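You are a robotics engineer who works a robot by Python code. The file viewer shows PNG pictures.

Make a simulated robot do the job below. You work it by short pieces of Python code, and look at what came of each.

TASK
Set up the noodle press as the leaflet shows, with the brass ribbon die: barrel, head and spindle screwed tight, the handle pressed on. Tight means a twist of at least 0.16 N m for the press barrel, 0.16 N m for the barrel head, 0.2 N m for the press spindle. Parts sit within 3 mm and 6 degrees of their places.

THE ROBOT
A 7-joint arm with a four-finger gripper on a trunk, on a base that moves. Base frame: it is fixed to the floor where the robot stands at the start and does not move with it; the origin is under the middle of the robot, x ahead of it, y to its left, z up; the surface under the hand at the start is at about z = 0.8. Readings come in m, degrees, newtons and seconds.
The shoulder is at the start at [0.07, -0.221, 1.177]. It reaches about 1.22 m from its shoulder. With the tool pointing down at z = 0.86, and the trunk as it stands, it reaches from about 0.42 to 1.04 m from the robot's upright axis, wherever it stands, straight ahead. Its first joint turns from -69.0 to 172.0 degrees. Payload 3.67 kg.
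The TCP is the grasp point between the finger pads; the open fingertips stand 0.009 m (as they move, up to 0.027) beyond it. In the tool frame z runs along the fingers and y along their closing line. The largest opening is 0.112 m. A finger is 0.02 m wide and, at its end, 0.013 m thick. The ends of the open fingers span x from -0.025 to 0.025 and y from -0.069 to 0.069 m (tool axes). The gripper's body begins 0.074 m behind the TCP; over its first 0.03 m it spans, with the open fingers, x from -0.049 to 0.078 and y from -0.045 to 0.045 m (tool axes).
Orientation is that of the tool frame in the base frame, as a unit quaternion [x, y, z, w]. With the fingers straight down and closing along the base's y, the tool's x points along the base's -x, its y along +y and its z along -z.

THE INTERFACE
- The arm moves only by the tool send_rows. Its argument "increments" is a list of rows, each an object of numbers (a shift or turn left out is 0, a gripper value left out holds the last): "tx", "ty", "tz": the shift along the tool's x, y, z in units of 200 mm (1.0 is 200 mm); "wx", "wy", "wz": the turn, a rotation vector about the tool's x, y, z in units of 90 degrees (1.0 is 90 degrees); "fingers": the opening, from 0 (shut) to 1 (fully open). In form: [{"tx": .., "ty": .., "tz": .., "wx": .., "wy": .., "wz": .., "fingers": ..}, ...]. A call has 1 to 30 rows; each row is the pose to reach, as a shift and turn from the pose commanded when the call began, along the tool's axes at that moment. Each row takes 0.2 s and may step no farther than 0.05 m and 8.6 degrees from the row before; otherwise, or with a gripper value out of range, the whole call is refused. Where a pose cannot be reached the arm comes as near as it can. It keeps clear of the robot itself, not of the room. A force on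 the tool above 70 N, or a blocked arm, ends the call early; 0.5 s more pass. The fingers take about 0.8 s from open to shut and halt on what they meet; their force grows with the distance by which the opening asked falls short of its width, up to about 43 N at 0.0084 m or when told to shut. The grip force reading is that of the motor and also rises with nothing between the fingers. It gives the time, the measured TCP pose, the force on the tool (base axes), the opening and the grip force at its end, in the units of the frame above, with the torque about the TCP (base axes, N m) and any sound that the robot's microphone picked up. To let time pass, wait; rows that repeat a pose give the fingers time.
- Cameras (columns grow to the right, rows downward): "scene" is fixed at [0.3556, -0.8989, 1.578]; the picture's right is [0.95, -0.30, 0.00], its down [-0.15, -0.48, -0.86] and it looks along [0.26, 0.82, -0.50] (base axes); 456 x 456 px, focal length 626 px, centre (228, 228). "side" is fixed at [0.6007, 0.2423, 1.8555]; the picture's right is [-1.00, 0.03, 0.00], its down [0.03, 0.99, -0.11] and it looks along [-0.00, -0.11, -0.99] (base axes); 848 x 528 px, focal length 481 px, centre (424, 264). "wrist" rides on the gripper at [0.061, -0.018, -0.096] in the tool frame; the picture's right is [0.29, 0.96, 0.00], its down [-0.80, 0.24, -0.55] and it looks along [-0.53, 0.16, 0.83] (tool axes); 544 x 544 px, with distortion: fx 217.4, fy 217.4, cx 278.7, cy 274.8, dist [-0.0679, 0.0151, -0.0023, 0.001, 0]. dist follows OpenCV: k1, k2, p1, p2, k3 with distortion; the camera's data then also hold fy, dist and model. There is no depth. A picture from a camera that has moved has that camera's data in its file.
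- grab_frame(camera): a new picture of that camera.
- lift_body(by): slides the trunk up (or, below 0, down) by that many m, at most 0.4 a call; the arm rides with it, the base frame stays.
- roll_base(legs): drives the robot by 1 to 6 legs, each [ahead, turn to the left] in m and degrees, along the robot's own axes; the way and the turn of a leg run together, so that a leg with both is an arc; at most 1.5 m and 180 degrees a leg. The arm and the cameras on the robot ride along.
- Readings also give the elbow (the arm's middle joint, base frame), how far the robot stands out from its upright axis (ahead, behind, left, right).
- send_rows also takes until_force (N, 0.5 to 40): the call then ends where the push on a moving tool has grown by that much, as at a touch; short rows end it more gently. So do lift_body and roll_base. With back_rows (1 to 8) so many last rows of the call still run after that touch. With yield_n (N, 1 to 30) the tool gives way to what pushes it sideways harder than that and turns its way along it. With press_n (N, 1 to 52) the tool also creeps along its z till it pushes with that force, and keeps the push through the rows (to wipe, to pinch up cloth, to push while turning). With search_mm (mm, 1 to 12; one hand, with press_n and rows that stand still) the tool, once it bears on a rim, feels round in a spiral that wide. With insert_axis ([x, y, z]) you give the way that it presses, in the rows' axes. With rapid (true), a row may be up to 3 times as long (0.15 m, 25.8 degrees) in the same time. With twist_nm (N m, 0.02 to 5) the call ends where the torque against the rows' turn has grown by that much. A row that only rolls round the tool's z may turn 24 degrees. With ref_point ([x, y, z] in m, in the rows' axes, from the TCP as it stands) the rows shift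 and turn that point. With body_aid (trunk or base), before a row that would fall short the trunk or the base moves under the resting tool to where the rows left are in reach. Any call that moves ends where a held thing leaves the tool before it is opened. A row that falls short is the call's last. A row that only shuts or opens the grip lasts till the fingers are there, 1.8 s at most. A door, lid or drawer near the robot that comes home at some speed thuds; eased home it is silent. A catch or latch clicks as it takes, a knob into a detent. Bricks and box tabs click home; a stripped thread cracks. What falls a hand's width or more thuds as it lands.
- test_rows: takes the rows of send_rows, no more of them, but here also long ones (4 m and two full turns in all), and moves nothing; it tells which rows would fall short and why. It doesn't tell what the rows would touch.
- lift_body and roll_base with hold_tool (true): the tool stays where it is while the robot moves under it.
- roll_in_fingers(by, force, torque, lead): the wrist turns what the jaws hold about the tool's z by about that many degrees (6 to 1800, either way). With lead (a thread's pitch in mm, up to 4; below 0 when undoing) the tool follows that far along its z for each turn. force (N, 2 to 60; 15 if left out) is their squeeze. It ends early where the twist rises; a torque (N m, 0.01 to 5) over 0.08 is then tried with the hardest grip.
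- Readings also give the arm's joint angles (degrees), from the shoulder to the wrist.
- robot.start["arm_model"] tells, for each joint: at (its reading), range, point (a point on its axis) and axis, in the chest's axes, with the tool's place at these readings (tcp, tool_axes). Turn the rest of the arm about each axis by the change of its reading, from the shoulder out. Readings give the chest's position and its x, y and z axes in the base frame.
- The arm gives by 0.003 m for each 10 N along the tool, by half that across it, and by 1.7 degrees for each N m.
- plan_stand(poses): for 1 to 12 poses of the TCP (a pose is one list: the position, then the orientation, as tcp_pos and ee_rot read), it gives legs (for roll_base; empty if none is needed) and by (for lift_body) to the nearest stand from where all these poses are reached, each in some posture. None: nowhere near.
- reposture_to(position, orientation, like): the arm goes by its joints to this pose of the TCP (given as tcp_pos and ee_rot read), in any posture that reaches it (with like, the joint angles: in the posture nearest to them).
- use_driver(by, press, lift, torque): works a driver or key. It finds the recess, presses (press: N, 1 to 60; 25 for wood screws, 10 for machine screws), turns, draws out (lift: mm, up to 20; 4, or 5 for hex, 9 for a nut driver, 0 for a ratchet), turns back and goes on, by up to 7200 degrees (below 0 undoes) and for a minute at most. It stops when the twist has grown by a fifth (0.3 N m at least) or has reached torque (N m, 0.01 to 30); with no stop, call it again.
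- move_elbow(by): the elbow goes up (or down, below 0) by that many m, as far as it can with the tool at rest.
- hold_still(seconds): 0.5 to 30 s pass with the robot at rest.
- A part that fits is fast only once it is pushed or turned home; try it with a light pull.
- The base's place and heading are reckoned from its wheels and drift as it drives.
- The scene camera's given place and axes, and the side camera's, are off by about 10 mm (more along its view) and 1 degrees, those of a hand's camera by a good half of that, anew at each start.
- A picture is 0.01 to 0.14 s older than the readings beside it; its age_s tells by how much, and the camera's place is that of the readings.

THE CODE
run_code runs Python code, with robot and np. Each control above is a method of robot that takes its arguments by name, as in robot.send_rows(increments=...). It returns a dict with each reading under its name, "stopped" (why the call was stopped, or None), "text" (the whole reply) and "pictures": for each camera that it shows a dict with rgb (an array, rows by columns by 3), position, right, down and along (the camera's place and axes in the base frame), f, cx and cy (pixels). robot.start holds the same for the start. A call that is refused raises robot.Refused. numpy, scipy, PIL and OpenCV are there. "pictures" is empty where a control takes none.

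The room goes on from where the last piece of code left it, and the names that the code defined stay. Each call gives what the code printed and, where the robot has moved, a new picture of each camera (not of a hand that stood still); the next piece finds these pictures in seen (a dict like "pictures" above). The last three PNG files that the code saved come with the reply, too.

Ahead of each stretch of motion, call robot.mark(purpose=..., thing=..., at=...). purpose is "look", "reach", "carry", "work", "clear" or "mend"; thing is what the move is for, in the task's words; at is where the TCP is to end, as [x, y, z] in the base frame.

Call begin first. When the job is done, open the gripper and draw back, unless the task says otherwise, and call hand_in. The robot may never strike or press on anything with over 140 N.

Request:
begin()

```text
The code runs in /workdir/runs/start0.
t: 0.0
tcp_pos: [0.545, 0.114, 1.077]
ee_rot: [0.0, 1.0, -0.001, 0.0]
contact_force: [0.3, 0.0, 0.1]
torque: [-0.01, 0.02, 0.0]
grip_width: 0.1119
grip_force: 0.1
joint angles: [154.5, -5.2, 39.0, 115.8, -18.0, -42.4, 51.2]
elbow: [0.318, -0.1531, 1.6327]
trunk travel left (down, up): [-0.625, 0.215]
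robot x, y, heading: [0.0025, 0.0026, -0.1]
stands out: [0.614, 0.28, 0.3, 0.3]
chest position: [-0.0002, 0.0007, 1.1773]
chest axes: [[1.0, 0.0, -0.0001], [0.0, 1.0, 0.0001], [0.0001, -0.0001, 1.0]]
at 0 s; pictures: scene, wrist, side
```

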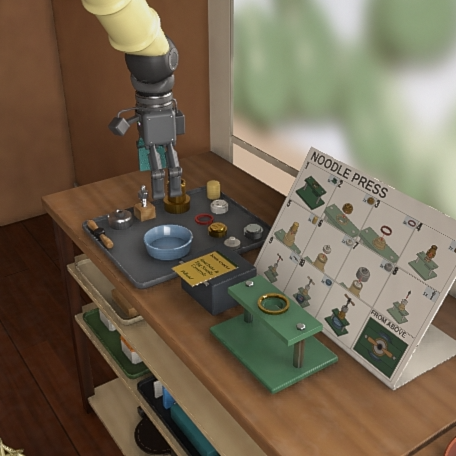

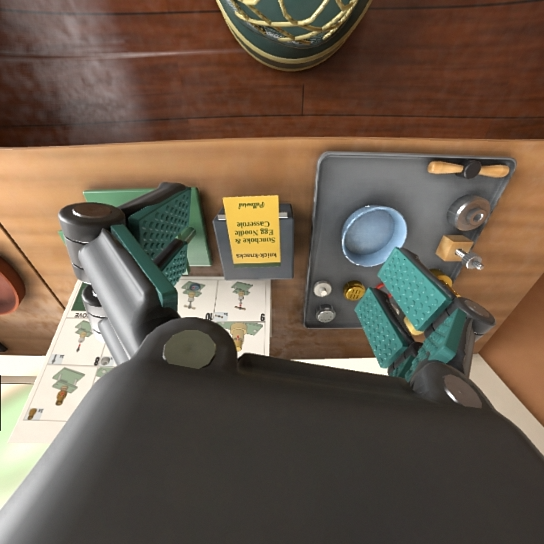

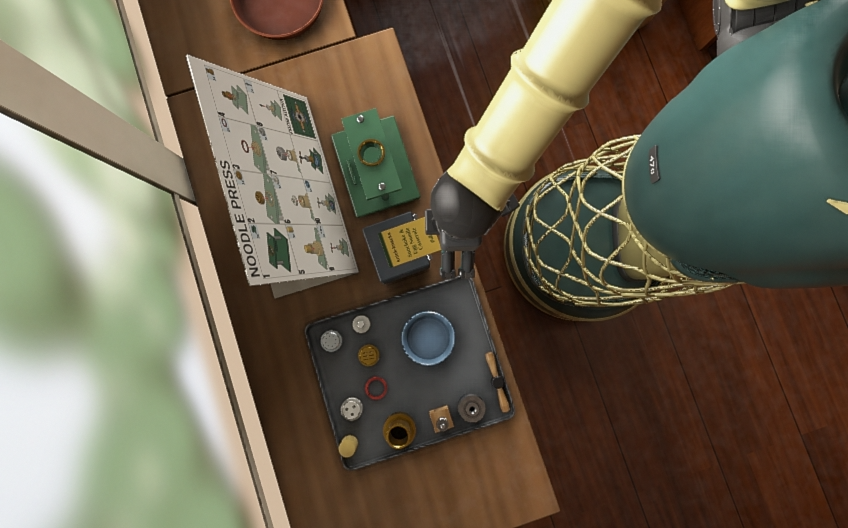

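```python
from PIL import Image
import cv2, os
P0=robot.start["pictures"]
print(robot.start.keys())
for k,v in P0.items():
    print(k,{a:(b if a!='rgb' else b.shape) for a,b in v.items()})
def crop(img,box,s,name):
    im=Image.fromarray(img).crop(box)
    im=im.resize((int(im.width*s),int(im.height*s)),Image.LANCZOS); im.save(name); return im
crop(P0['scene']['rgb'],(245,135,456,400),5,'a.png')
im=crop(P0['side']['rgb'],(175,45,375,300),5,'b.png'); im.rotate(-105,expand=True,resample=Image.BICUBIC).save('b.png')
crop(P0['side']['rgb'],(290,270,530,480),5,'c.png')
print(robot.start['arm_model'])
```

```text
dict_keys(['stopped', 'text', 't', 'tcp_pos', 'ee_rot', 'contact_force', 'torque', 'grip_width', 'grip_force', 'joint angles', 'elbow', 'trunk travel left (down, up)', 'robot x, y, heading', 'stands out', 'chest position', 'chest axes', 'pictures', 'arm_model'])
scene {'position': array([ 0.3556, -0.8989,  1.578 ]), 'right': array([ 0.9539, -0.3001,  0.    ]), 'down': array([-0.1514, -0.4813, -0.8634]), 'along': array([ 0.2591,  0.8236, -0.5045]), 'f': 626.4, 'cx': 228.0, 'cy': 228.0, 'age_s': 0.095, 'rgb': (456, 456, 3)}
wrist {'position': array([0.4854, 0.0966, 1.1745]), 'right': array([-2.891e-01,  9.573e-01, -4.000e-04]), 'down': array([0.7971, 0.2409, 0.5538]), 'along': array([ 0.5302,  0.1598, -0.8327]), 'f': 217.4, 'cx': 278.7, 'cy': 274.8, 'fy': 217.4, 'dist': array([-0.0679,  0.0151, -0.0023,  0.001 ,  0.    ]), 'model': 'radial', 'age_s': 0.092, 'rgb': (544, 544, 3)}
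side {'position': array([0.6007, 0.2423, 1.8555]), 'right': array([-0.9995,  0.0331,  0.    ]), 'down': array([ 0.0329,  0.9939, -0.1055]), 'along': array([-0.0035, -0.1054, -0.9944]), 'f': 480.6, 'cx': 424.0, 'cy': 264.0, 'age_s': 0.112, 'rgb': (528, 848, 3)}
{'at': [154.48, -5.16, 39.02, 115.82, -18.0, -42.36, 51.17], 'range': [[-66.0, 170.0], [-23.0, 147.0], [-147.0, 147.0], [2.0, 144.0], [-164.0, 164.0], [-115.0, 115.0], [-172.0, 172.0]], 'point': [[0.0698, -0.136, 0.0001], [0.0698, -0.2213, 0.0001], [0.1367, -0.2073, 0.1403], [0.3176, -0.1516, 0.4534], [0.4074, -0.058, 0.3634], [0.5453, 0.1134, 0.1222], [0.5453, 0.1134, 0.0672]], 'axis': [[0.0, -1.0, 0.0001], [0.9025, -0.0001, -0.4307], [0.4289, 0.09, 0.8988], [-0.5983, 0.7739, 0.208], [0.4225, 0.5251, -0.7388], [0.7794, -0.6266, 0.0003], [0.0004, 0.0, -1.0]], 'slides': [False, False, False, False, False, False, False], 'tcp': [0.5454, 0.1134, -0.0993], 'tool_axes': [[-1.0, -0.0005, -0.0004], [-0.0005, 1.0, 0.0], [0.0004, 0.0, -1.0]]}
at 0 s; pictures: a.png, b.png, c.png
```

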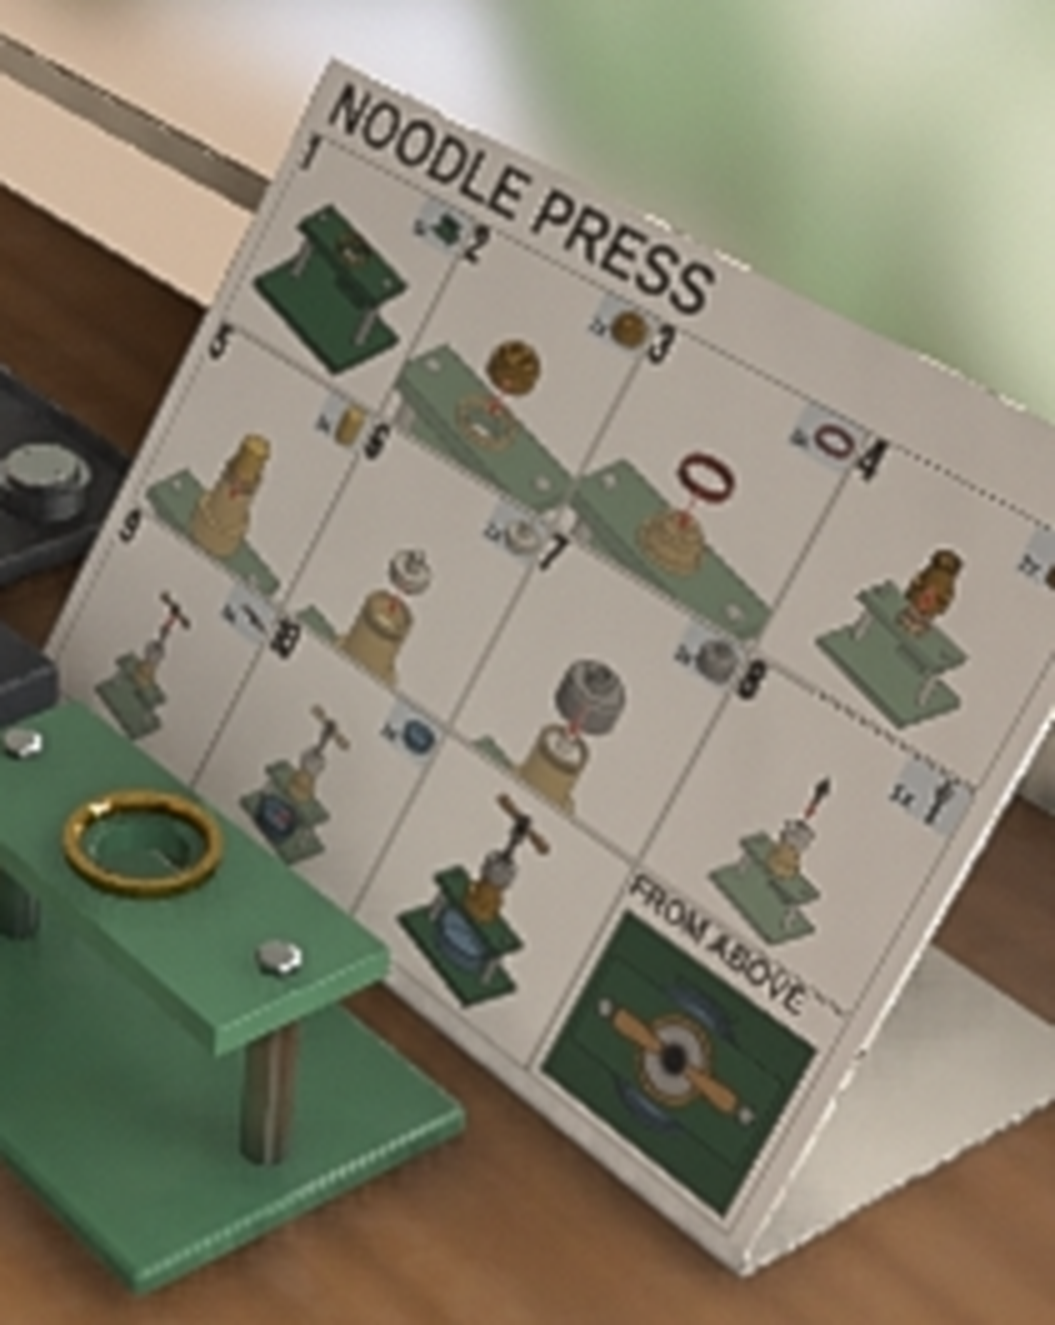

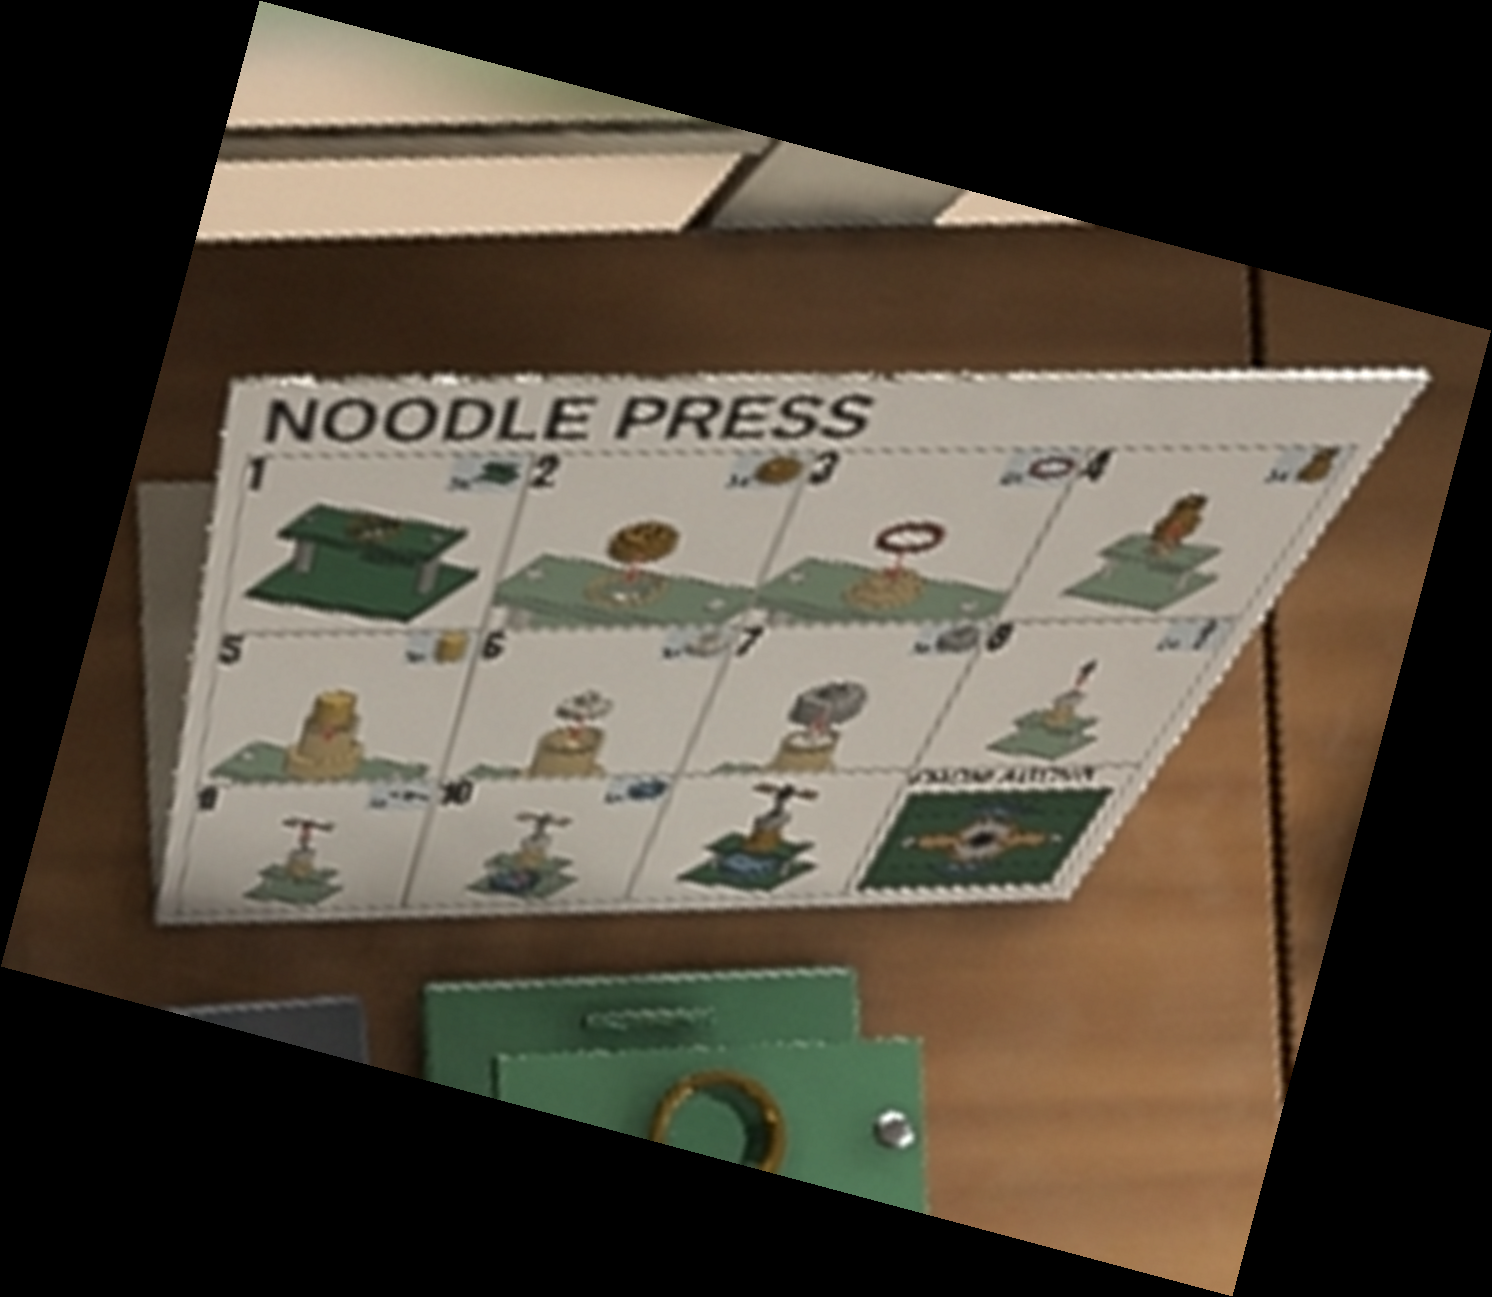

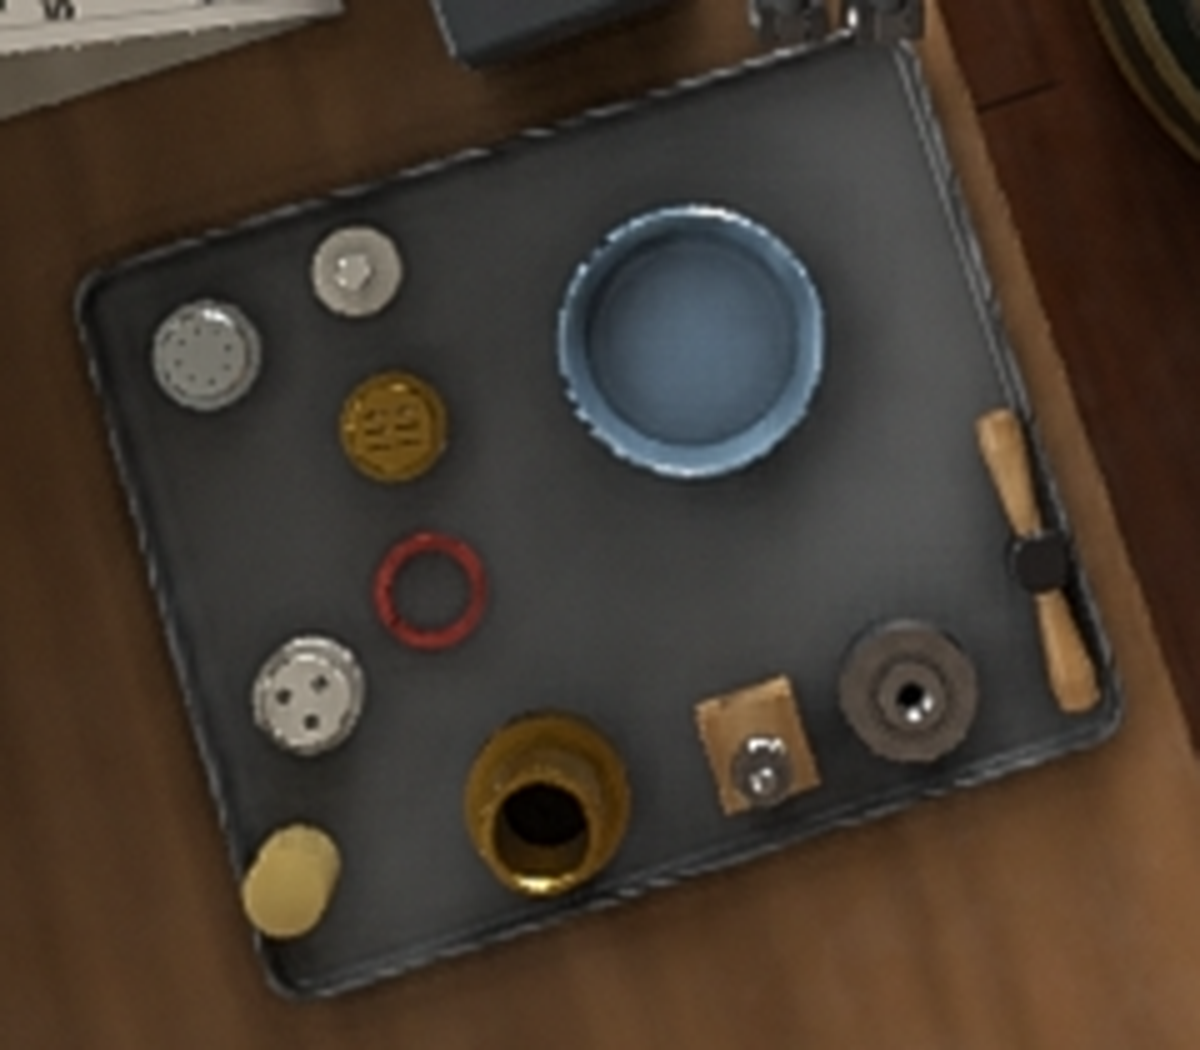

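```python
def avg(cam,n=8):
    fs=[robot.grab_frame(camera=cam)['pictures'][cam] for i in range(n)]
    d=dict(fs[-1]); d['rgb']=np.clip(np.mean([f['rgb'].astype(float) for f in fs],0),0,255).round().astype(np.uint8)
    return d
import time
t0=time.time()
S0=avg('scene'); D0=avg('side'); W0=avg('wrist')
print(time.time()-t0)
def gam(img,g=0.75): return (255*(img/255.)**g).astype(np.uint8)
crop(gam(S0['rgb']),(75,165,280,300),7,'a.png')
crop(gam(S0['rgb']),(200,260,350,400),8,'b.png')
crop(gam(W0['rgb']),(295,140,525,340),6,'c.png')
print(robot.grab_frame(camera='side')['text'])
```

```text
13.350491046905518
taken
at 0 s; pictures: a.png, b.png, c.png
```

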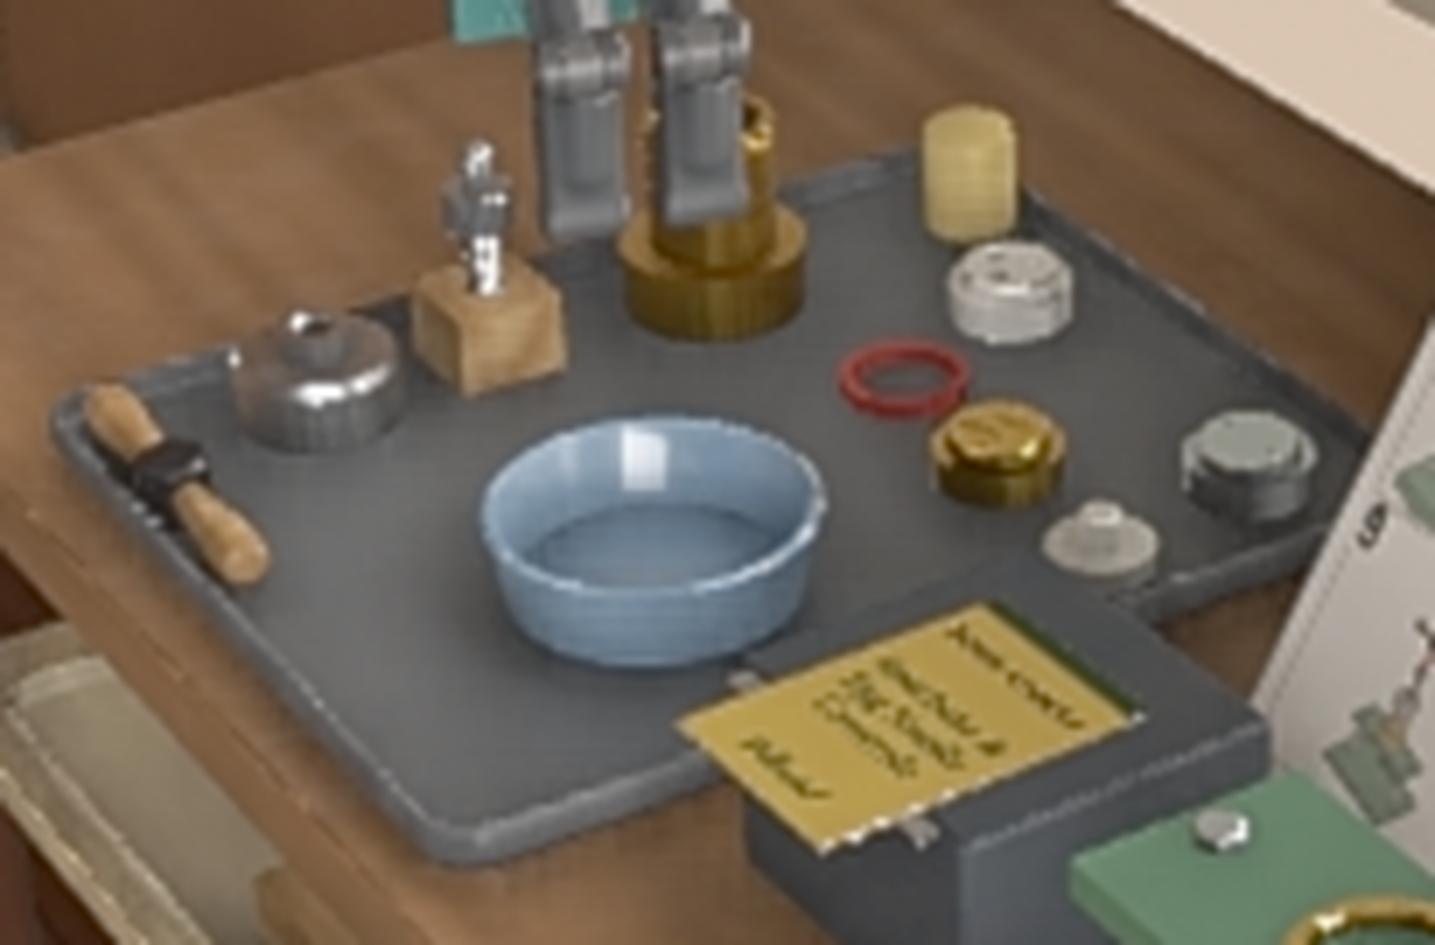

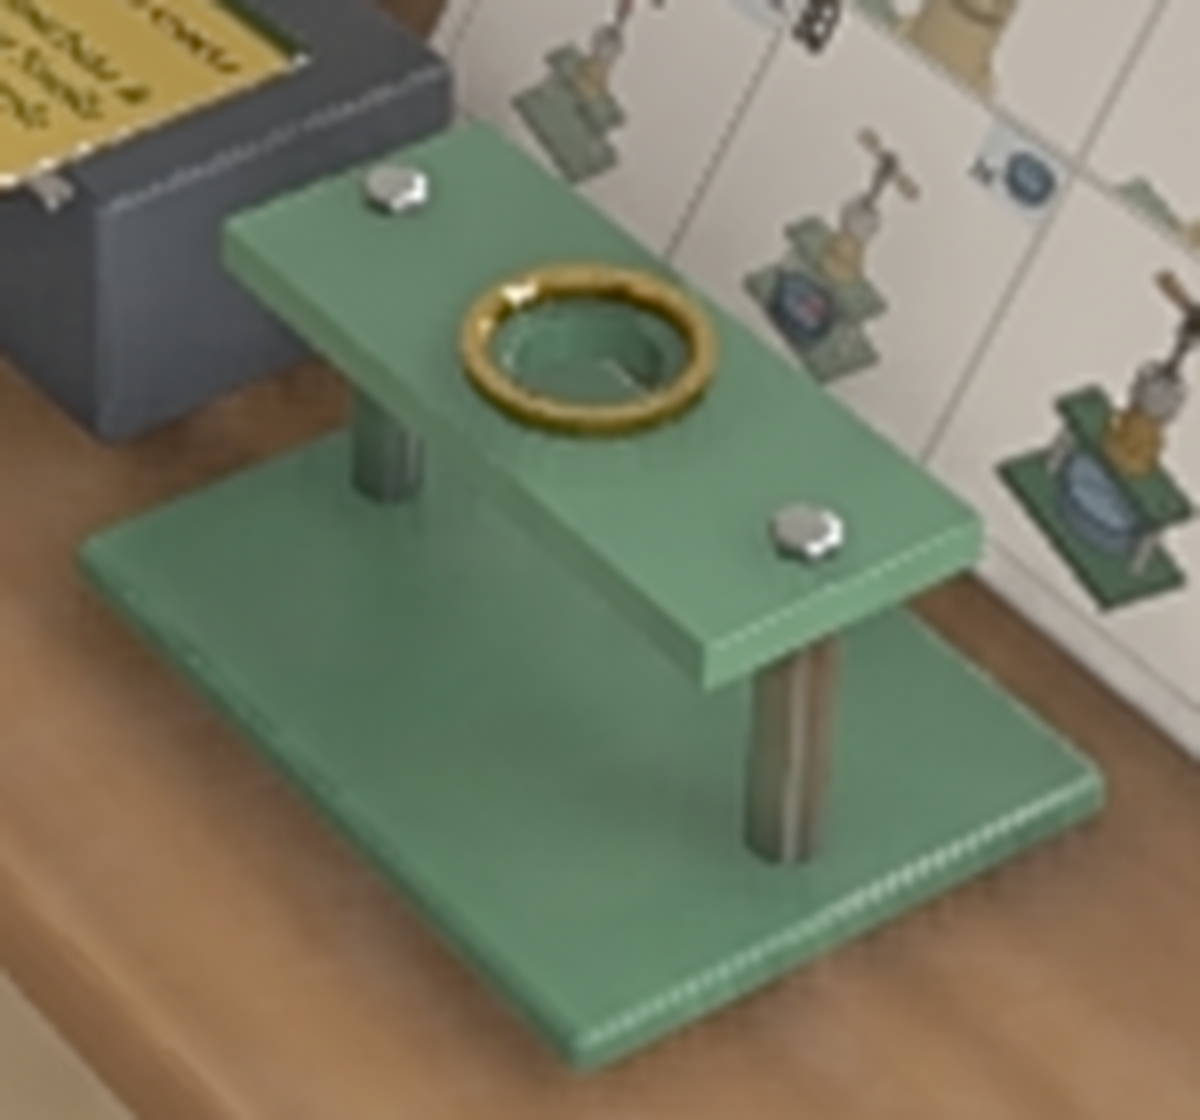

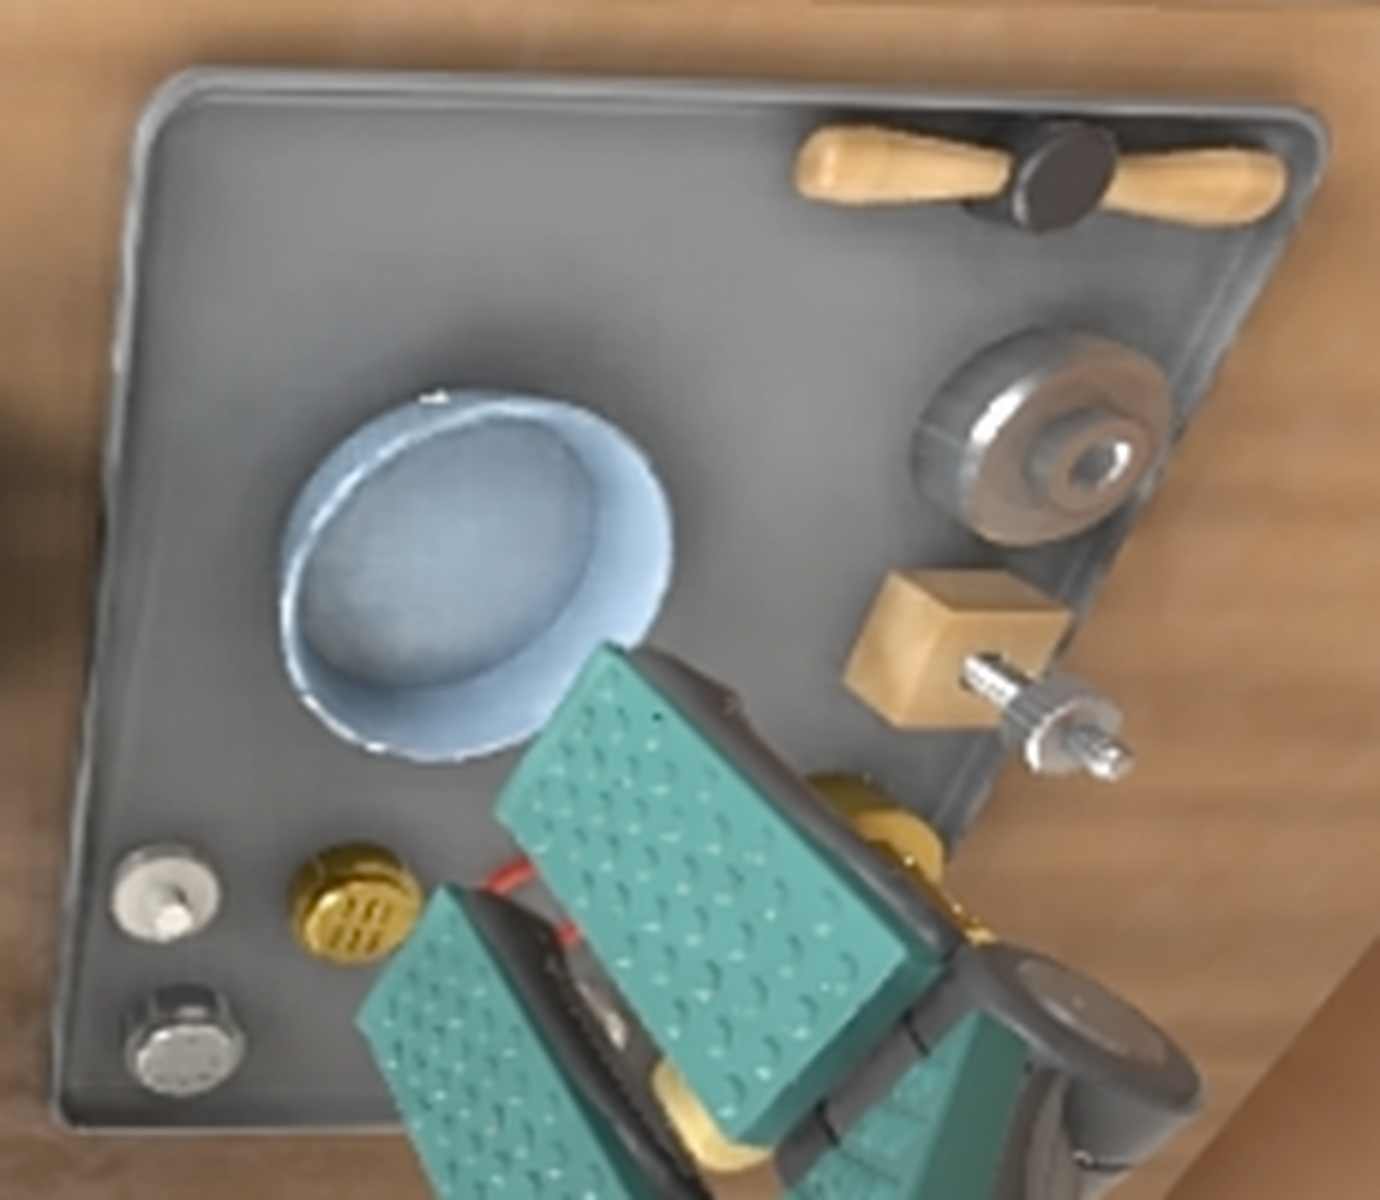

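```python
src=np.float32([[245+333/5,135+58/5],[245+1240/5,135+487/5],[245+742/5,135+1272/5],[245+0/5,135+715/5]])
# use grid corners instead
src=np.float32([[245+318/5,135+137/5],[245+857/5,135+438/5],[245+528/5,135+1068/5],[245+735/5,135+1240/5]])
dst=np.float32([[0,0],[3,0],[3,3],[4,3]])
src=np.float32([[245+318/5,135+137/5],[245+857/5,135+438/5],[245+735/5,135+1240/5],[245+228/5,135+323/5]])
dst=np.float32([[0,0],[3,0],[4,3],[0,1]])*380+20
H=cv2.getPerspectiveTransform(src-0.5,dst)
Image.fromarray(cv2.warpPerspective(gam(S0['rgb']),H,(1560,1200),flags=cv2.INTER_LANCZOS4)).save('a.png')
crop(gam(D0['rgb']),(320,95,450,290),7,'b.png')
crop(gam(W0['rgb']),(0,170,300,450),5,'c.png')
```

```text
at 0 s; pictures: a.png, b.png, c.png
```

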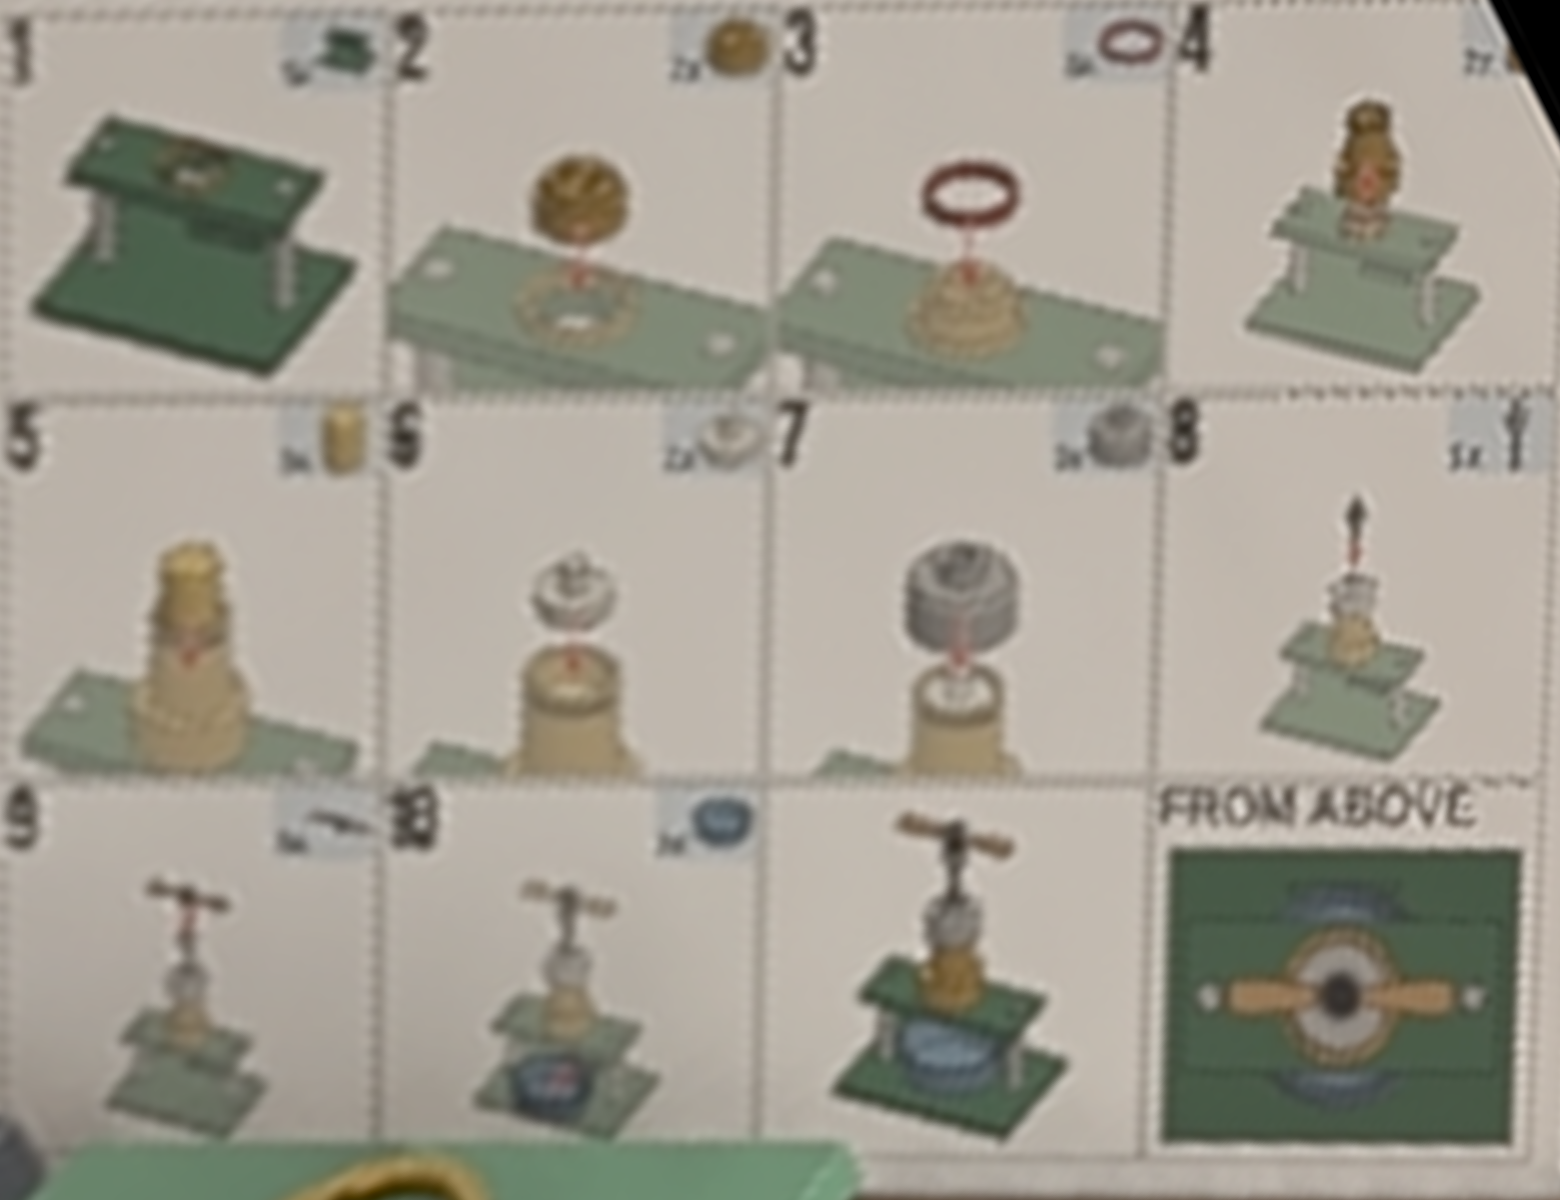

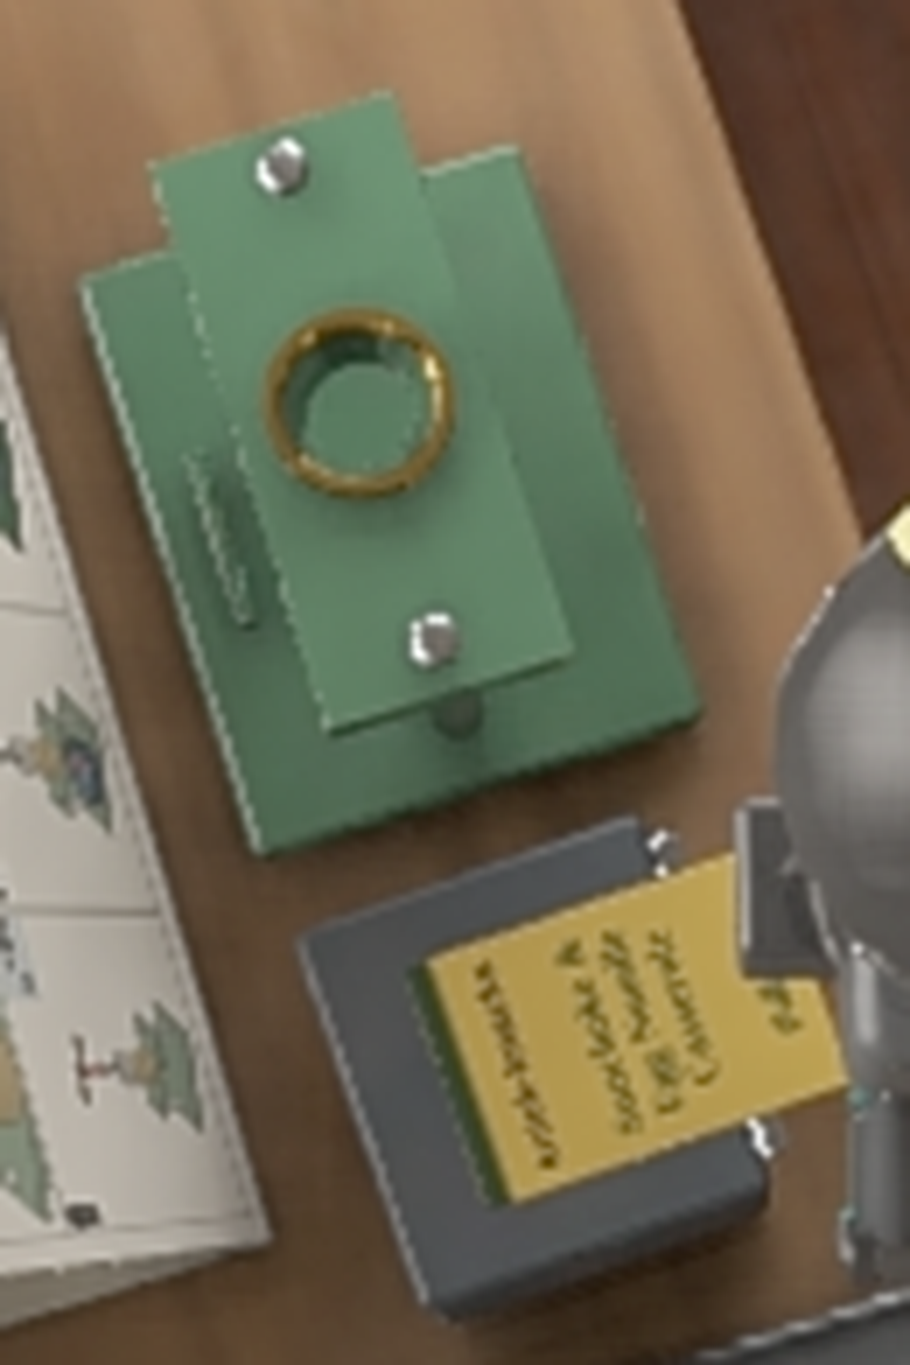

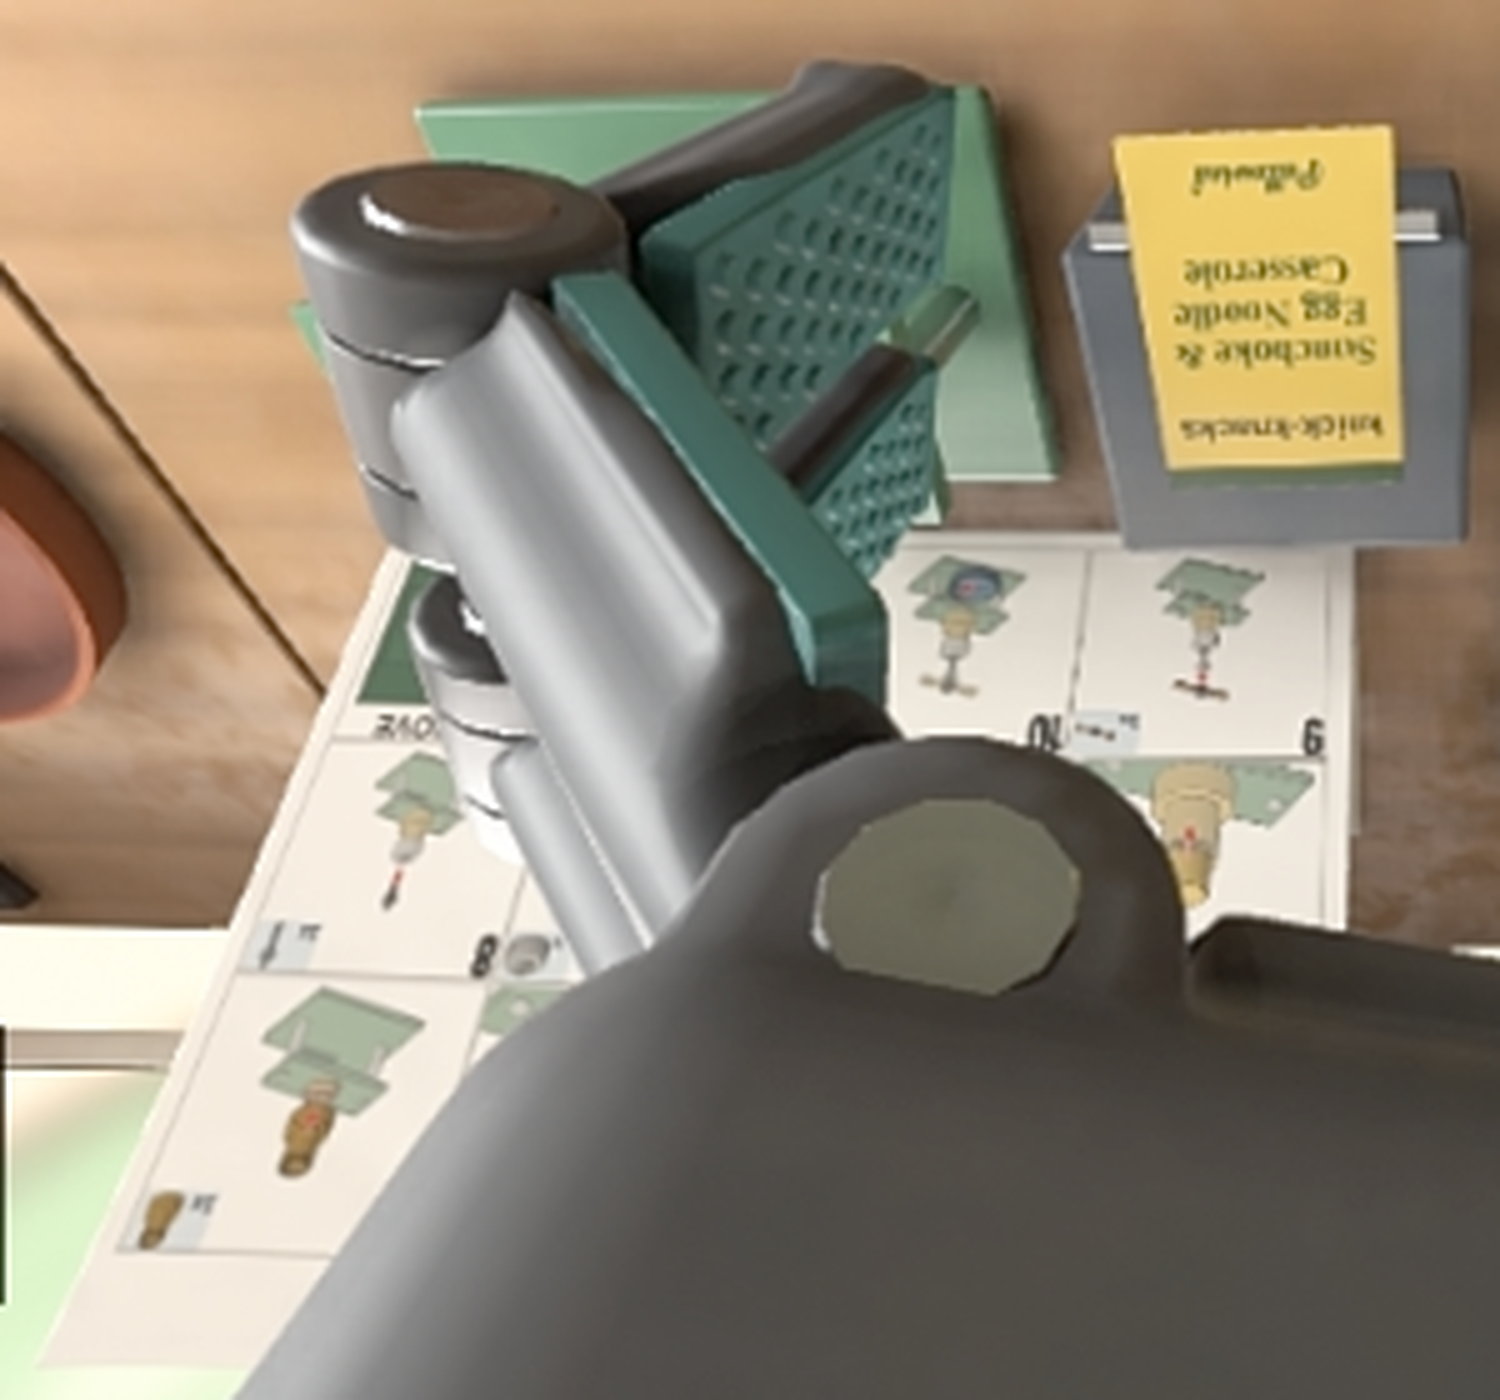

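```python
from scipy.spatial.transform import Rotation as Rot
from scipy.optimize import least_squares
def camR(c): 
    R=np.array([c['right'],c['down'],c['along']],float).T
    u,s,vt=np.linalg.svd(R); return u@vt
def proj_c(Xc,c):
    Xc=np.atleast_2d(Xc); x=Xc[:,0]/Xc[:,2]; y=Xc[:,1]/Xc[:,2]
    if 'dist' in c:
        k1,k2,p1,p2,k3=c['dist']; r2=x*x+y*y; d=1+k1*r2+k2*r2*r2+k3*r2**3
        x,y=x*d+2*p1*x*y+p2*(r2+2*x*x), y*d+p1*(r2+2*y*y)+2*p2*x*y
    return np.stack([c['f']*x+c['cx'],c['f']*y+c['cy']],1)
CORR={'scene':np.zeros(6),'side':np.zeros(6),'wrist':np.zeros(6)}
def campose(c,corr=None):
    k=(corr or CORR)[c['name']]; R=camR(c)
    return np.array(c['position'])+R@k[:3], R@Rot.from_rotvec(k[3:]).as_matrix()
def proj(X,c,corr=None):
    p,R=campose(c,corr); return proj_c((np.atleast_2d(X)-p)@R,c)
def ray(uv,c,corr=None):
    p,R=campose(c,corr)
    if 'dist' in c:
        K=np.array([[c['f'],0,c['cx']],[0,c['f'],c['cy']],[0,0,1]])
        n=cv2.undistortPointsIter(np.array([[uv]],float),K,np.array(c['dist']),None,None,(3,50,1e-9))[0,0]
    else: n=(np.array(uv)-[c['cx'],c['cy']])/c['f']
    d=R@np.array([n[0],n[1],1]); return p,d/np.linalg.norm(d)
def onz(uv,c,z):
    p,d=ray(uv,c); return p+d*(z-p[2])/d[2]
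S0['name']='scene';D0['name']='side';W0['name']='wrist'
VIEWS={'S0':S0,'D0':D0,'W0':W0}
OBS=[]
def add(v,off,s,d,sig=0.4):
    for k,uv in d.items(): OBS.append((v,k,np.array(off)+np.array(uv)/s,sig))
add('S0',(75,165),7,dict(die=(995,432),knob=(1100,512),gdie=(1250,440),sdie=(1010,270),ring=(905,376),dough=(968,128),spin=(480,150),head=(315,323),hub=(172,457),bowl=(654,505),c_mp=(680,724),c_mm=(822,853),c_pp=(985,604),c_pm=(1130,722)),0.5)
add('S0',(200,260),8,dict(boltm=(808,526),boltp=(397,186),seat=(589,345),br_mp=(225,225),br_mm=(706,652),br_pm=(980,520),br_pp=(482,117),ba_mp=(80,550),ba_mm=(580,1045),ba_pm=(1102,780)),0.5)
add('D0',(320,95),7,dict(boltm=(281,165),boltp=(434,638),seat=(360,402),br_pm=(150,165),br_mm=(390,90),br_mp=(570,652),br_pp=(330,728),ba_pm=(80,280),ba_mm=(518,146),ba_mp=(700,712),ba_pp=(258,852),c_pm=(428,962),c_pp=(510,1203)),0.5)
add('D0',(290,270),5,dict(die=(393,428),knob=(353,270),gdie=(204,356),sdie=(305,698),ring=(430,590),dough=(285,893),spin=(762,782),head=(910,696),hub=(1041,563),bowl=(691,341)),0.5)
add('W0',(295,140),6,dict(die=(360,922),knob=(172,915),gdie=(185,1055),spin=(1112,765),head=(1098,465),hub=(1065,175)),0.5)
add('W0',(0,170),5,dict(ba_mm=(418,108),ba_mp=(985,88),ba_pp=(1058,474),c_mm=(1114,140),c_mp=(1392,126),c_pm=(1170,468),c_pp=(1402,460)),0.5)
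def tri(obs):
    A=np.zeros((3,3));b=np.zeros(3)
    for v,uv in obs:
        p,d=ray(uv,VIEWS[v]); M=np.eye(3)-np.outer(d,d); A+=M;b+=M@p
    return np.linalg.solve(A,b)
PT={}
def BA(extra=None,verbose=True):
    global CORR
    names=sorted({o[1] for o in OBS}); names=[n for n in names if sum(o[1]==n for o in OBS)>=2]
    X0=np.array([tri([(o[0],o[2]) for o in OBS if o[1]==n]) for n in names])
    cn=['scene','side','wrist']
    sig=np.r_[[.007,.007,.012],[.012]*3,[.007,.007,.012],[.012]*3,[.004]*3,[.007]*3]
    byv={}
    for o in OBS:
        if o[1] in names: byv.setdefault(o[0],[]).append(o)
    def f(x):
        corr={c:x[6*i:6*i+6] for i,c in enumerate(cn)}; X=x[18:].reshape(-1,3)
        r=[x[:18]/sig]
        for v,os_ in byv.items():
            idx=[names.index(o[1]) for o in os_]
            r.append(((proj(X[idx],VIEWS[v],corr)-np.array([o[2] for o in os_]))/np.array([o[3] for o in os_])[:,None]).ravel())
        if extra: r.append(np.array(extra(dict(zip(names,X)),corr)).ravel())
        return np.concatenate(r)
    s=least_squares(f,np.r_[np.concatenate([CORR[c] for c in cn]),X0.ravel()],loss='soft_l1',f_scale=2,x_scale=0.001)
    CORR={c:s.x[6*i:6*i+6] for i,c in enumerate(cn)}
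    PT.update(dict(zip(names,s.x[18:].reshape(-1,3))))
    cov=np.linalg.inv(s.jac.T@s.jac); sd=np.sqrt(np.diag(cov))
    if verbose:
        for i,c in enumerate(cn): print(c,np.round(CORR[c][:3]*1e3,1),np.round(np.degrees(CORR[c][3:]),2),'sd',np.round(sd[6*i:6*i+3]*1e3,1))
        for i,n in enumerate(names):
            print(n,np.round(PT[n],4),'sd',np.round(sd[18+3*i:21+3*i]*1e3,1),[ (o[0],round(float(np.linalg.norm(proj(PT[n],VIEWS[o[0]])[0]-o[2])),1)) for o in OBS if o[1]==n])
def ex(X,corr):
    r=[]
    for g in (['br_mm','br_mp','br_pm','br_pp'],['ba_mm','ba_mp','ba_pm','ba_pp'],['boltm','boltp'],['die','gdie','sdie']):
        z=np.array([X[n][2] for n in g]); r+=list((z-z.mean())/0.0005)
    return r
np.set_printoptions(suppress=True,linewidth=160)
BA(ex)
```

```text
scene [ 2.3  1.  -2.1] [-0.34 -0.22  0.18] sd [ 5.4  5.6 10.3]
side [0.7 3.  6.5] [-0.25  0.27 -0.6 ] sd [5.3 5.3 7.3]
wrist [-0.2  0.1 -1.1] [-0.39 -0.11  0.39] sd [3.5 3.5 3.8]
ba_mm [ 0.652  -0.1959  0.8106] sd [4.4 4.7 5.7] [('S0', 0.2), ('D0', 0.4), ('W0', 0.3)]
ba_mp [ 0.5964 -0.0092  0.8102] sd [4.2 4.1 5.7] [('S0', 0.3), ('D0', 0.5), ('W0', 0.6)]
ba_pm [ 0.7917 -0.1548  0.8103] sd [5.2 4.7 5.7] [('S0', 0.1), ('D0', 0.2)]
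ba_pp [0.7361 0.0321 0.8103] sd [4.9 4.2 5.7] [('D0', 0.2), ('W0', 0.2)]
boltm [ 0.7162 -0.1534  0.9003] sd [4.5 4.4 5. ] [('S0', 0.1), ('D0', 0.1)]
boltp [ 0.6738 -0.0115  0.9002] sd [4.3 4.1 5. ] [('S0', 0.2), ('D0', 0.2)]
bowl [0.5868 0.2975 0.8363] sd [4.5 5.  5.9] [('S0', 0.0), ('D0', 0.0)]
br_mm [ 0.6839 -0.178   0.8951] sd [4.4 4.5 5. ] [('S0', 0.2), ('D0', 0.3)]
br_mp [ 0.6341 -0.0076  0.8952] sd [4.2 4.  5. ] [('S0', 0.2), ('D0', 0.2)]
br_pm [ 0.7549 -0.1566  0.8952] sd [4.7 4.5 5. ] [('S0', 0.2), ('D0', 0.1)]
br_pp [0.7043 0.0137 0.8954] sd [4.4 4.1 5. ] [('S0', 0.4), ('D0', 0.2)]
c_mm [0.58   0.0455 0.8738] sd [4.1 3.9 5.2] [('S0', 0.6), ('W0', 0.4)]
c_mp [0.5559 0.1173 0.8741] sd [4.1 4.  5.3] [('S0', 0.0), ('W0', 0.0)]
c_pm [0.6785 0.0787 0.8748] sd [4.4 4.  5.3] [('S0', 0.3), ('D0', 0.1), ('W0', 0.2)]
c_pp [0.6556 0.15   0.8745] sd [4.4 4.2 5.4] [('S0', 0.3), ('D0', 0.1), ('W0', 0.3)]
die [0.7131 0.3315 0.8221] sd [5.  5.3 6.2] [('S0', 0.4), ('D0', 0.1), ('W0', 0.6)]
dough [0.7561 0.514  0.8436] sd [5.7 6.9 6.6] [('S0', 0.0), ('D0', 0.0)]
gdie [0.7922 0.2993 0.822 ] sd [5.5 5.2 6.2] [('S0', 0.2), ('D0', 0.2), ('W0', 0.4)]
head [0.5004 0.443  0.8417] sd [4.7 6.1 6. ] [('S0', 0.2), ('D0', 0.2), ('W0', 0.1)]
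hub [0.4425 0.3929 0.8259] sd [4.6 5.7 6.1] [('S0', 0.3), ('D0', 0.2), ('W0', 0.3)]
knob [0.7283 0.2652 0.8255] sd [5.  4.9 6. ] [('S0', 0.2), ('D0', 0.2), ('W0', 0.3)]
ring [0.6994 0.4007 0.8085] sd [5.2 5.9 6.5] [('S0', 0.0), ('D0', 0.0)]
sdie [0.7506 0.4414 0.822 ] sd [5.5 6.2 6.2] [('S0', 0.2), ('D0', 0.1)]
seat [ 0.6943 -0.0817  0.9006] sd [4.4 4.2 5.1] [('S0', 0.2), ('D0', 0.2)]
spin [0.5645 0.4648 0.8883] sd [4.7 6.2 5.7] [('S0', 0.4), ('D0', 0.3), ('W0', 0.1)]
at 0 s; pictures: none, as the robot has not moved
```

```python
from PIL import ImageDraw
def circ(c,r,z,n=72):
    a=np.linspace(0,2*np.pi,n+1); return np.c_[c[0]+r*np.cos(a),c[1]+r*np.sin(a),np.full(n+1,z)]
def overlay(c,box,s,curves,name=None,g=0.75,pts=None):
    im=Image.fromarray(gam(c['rgb'],g)).crop(box); im=im.resize((int(im.width*s),int(im.height*s)),Image.BICUBIC)
    d=ImageDraw.Draw(im)
    for cv in curves:
        uv=(proj(cv,c)-np.array(box[:2]))*s
        for u in uv: d.ellipse([u[0]-.8,u[1]-.8,u[0]+.8,u[1]+.8],fill=(255,0,255))
    if pts is not None:
        for u in (proj(np.array(pts),c)-np.array(box[:2]))*s:
            d.line([u[0]-6,u[1],u[0]+6,u[1]],fill=(0,255,255)); d.line([u[0],u[1]-6,u[0],u[1]+6],fill=(0,255,255))
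    if name: im.save(name)
    return im
def boxat(c,X,h):
    u=proj(X,c)[0]; return (int(u[0]-h),int(u[1]-h),int(u[0]-h)+2*h,int(u[1]-h)+2*h)
def sheet(ims,cols,name):
    w=max(i.width for i in ims);h=max(i.height for i in ims); rows=-(-len(ims)//cols)
    o=Image.new('RGB',(w*cols,h*rows))
    for k,i in enumerate(ims): o.paste(i,((k%cols)*w,(k//cols)*h))
    o.save(name)
ZT=0.803
PT['barrel']=onz(np.array([290,270])+np.array([540,838])/5,D0,0.875)
print(PT['barrel'])
M={'die':[(.0225,ZT),(.0225,ZT+.014),(.018,ZT+.019)],
 'ring':[(.024,ZT+.003),(.018,ZT+.003)],
 'barrel':[(.035,ZT),(.035,ZT+.027),(.0225,ZT+.027),(.0225,.875),(.0195,.875)],
 'dough':[(.0175,ZT),(.0175,.8436)],
 'knob':[(.019,ZT),(.019,ZT+.01),(.006,ZT+.0225)],
 'head':[(.029,ZT),(.029,ZT+.027),(.013,.8417),(.006,.8417)],
 'spin':[(.005,.8883),(.012,.873),(.012,.862)],
 'bowl':[(.056,.8363),(.048,ZT)],
 'seat':[(.0275,.9006),(.0225,.9006),(.0275,.895),(.018,.895)]}
def show(keys,views,name,h=24,s=9,n=36):
    ims=[]
    for v in views:
        for k in keys:
            c=VIEWS[v] if isinstance(v,str) else v; zc=np.mean([m[1] for m in M[k]])
            ims.append(overlay(c,boxat(c,[PT[k][0],PT[k][1],zc],h),s,[circ(PT[k],r,z,n) for r,z in M[k]]))
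    sheet(ims,len(keys),name)
show(['die','ring','barrel','dough'],['S0','D0'],'a.png',h=22,s=9)
show(['knob','head','spin','seat'],['S0','D0','W0'],'b.png',h=22,s=9)
```

```text
[0.65115415 0.48717756 0.875     ]
at 0 s; pictures: a.png, b.png
```

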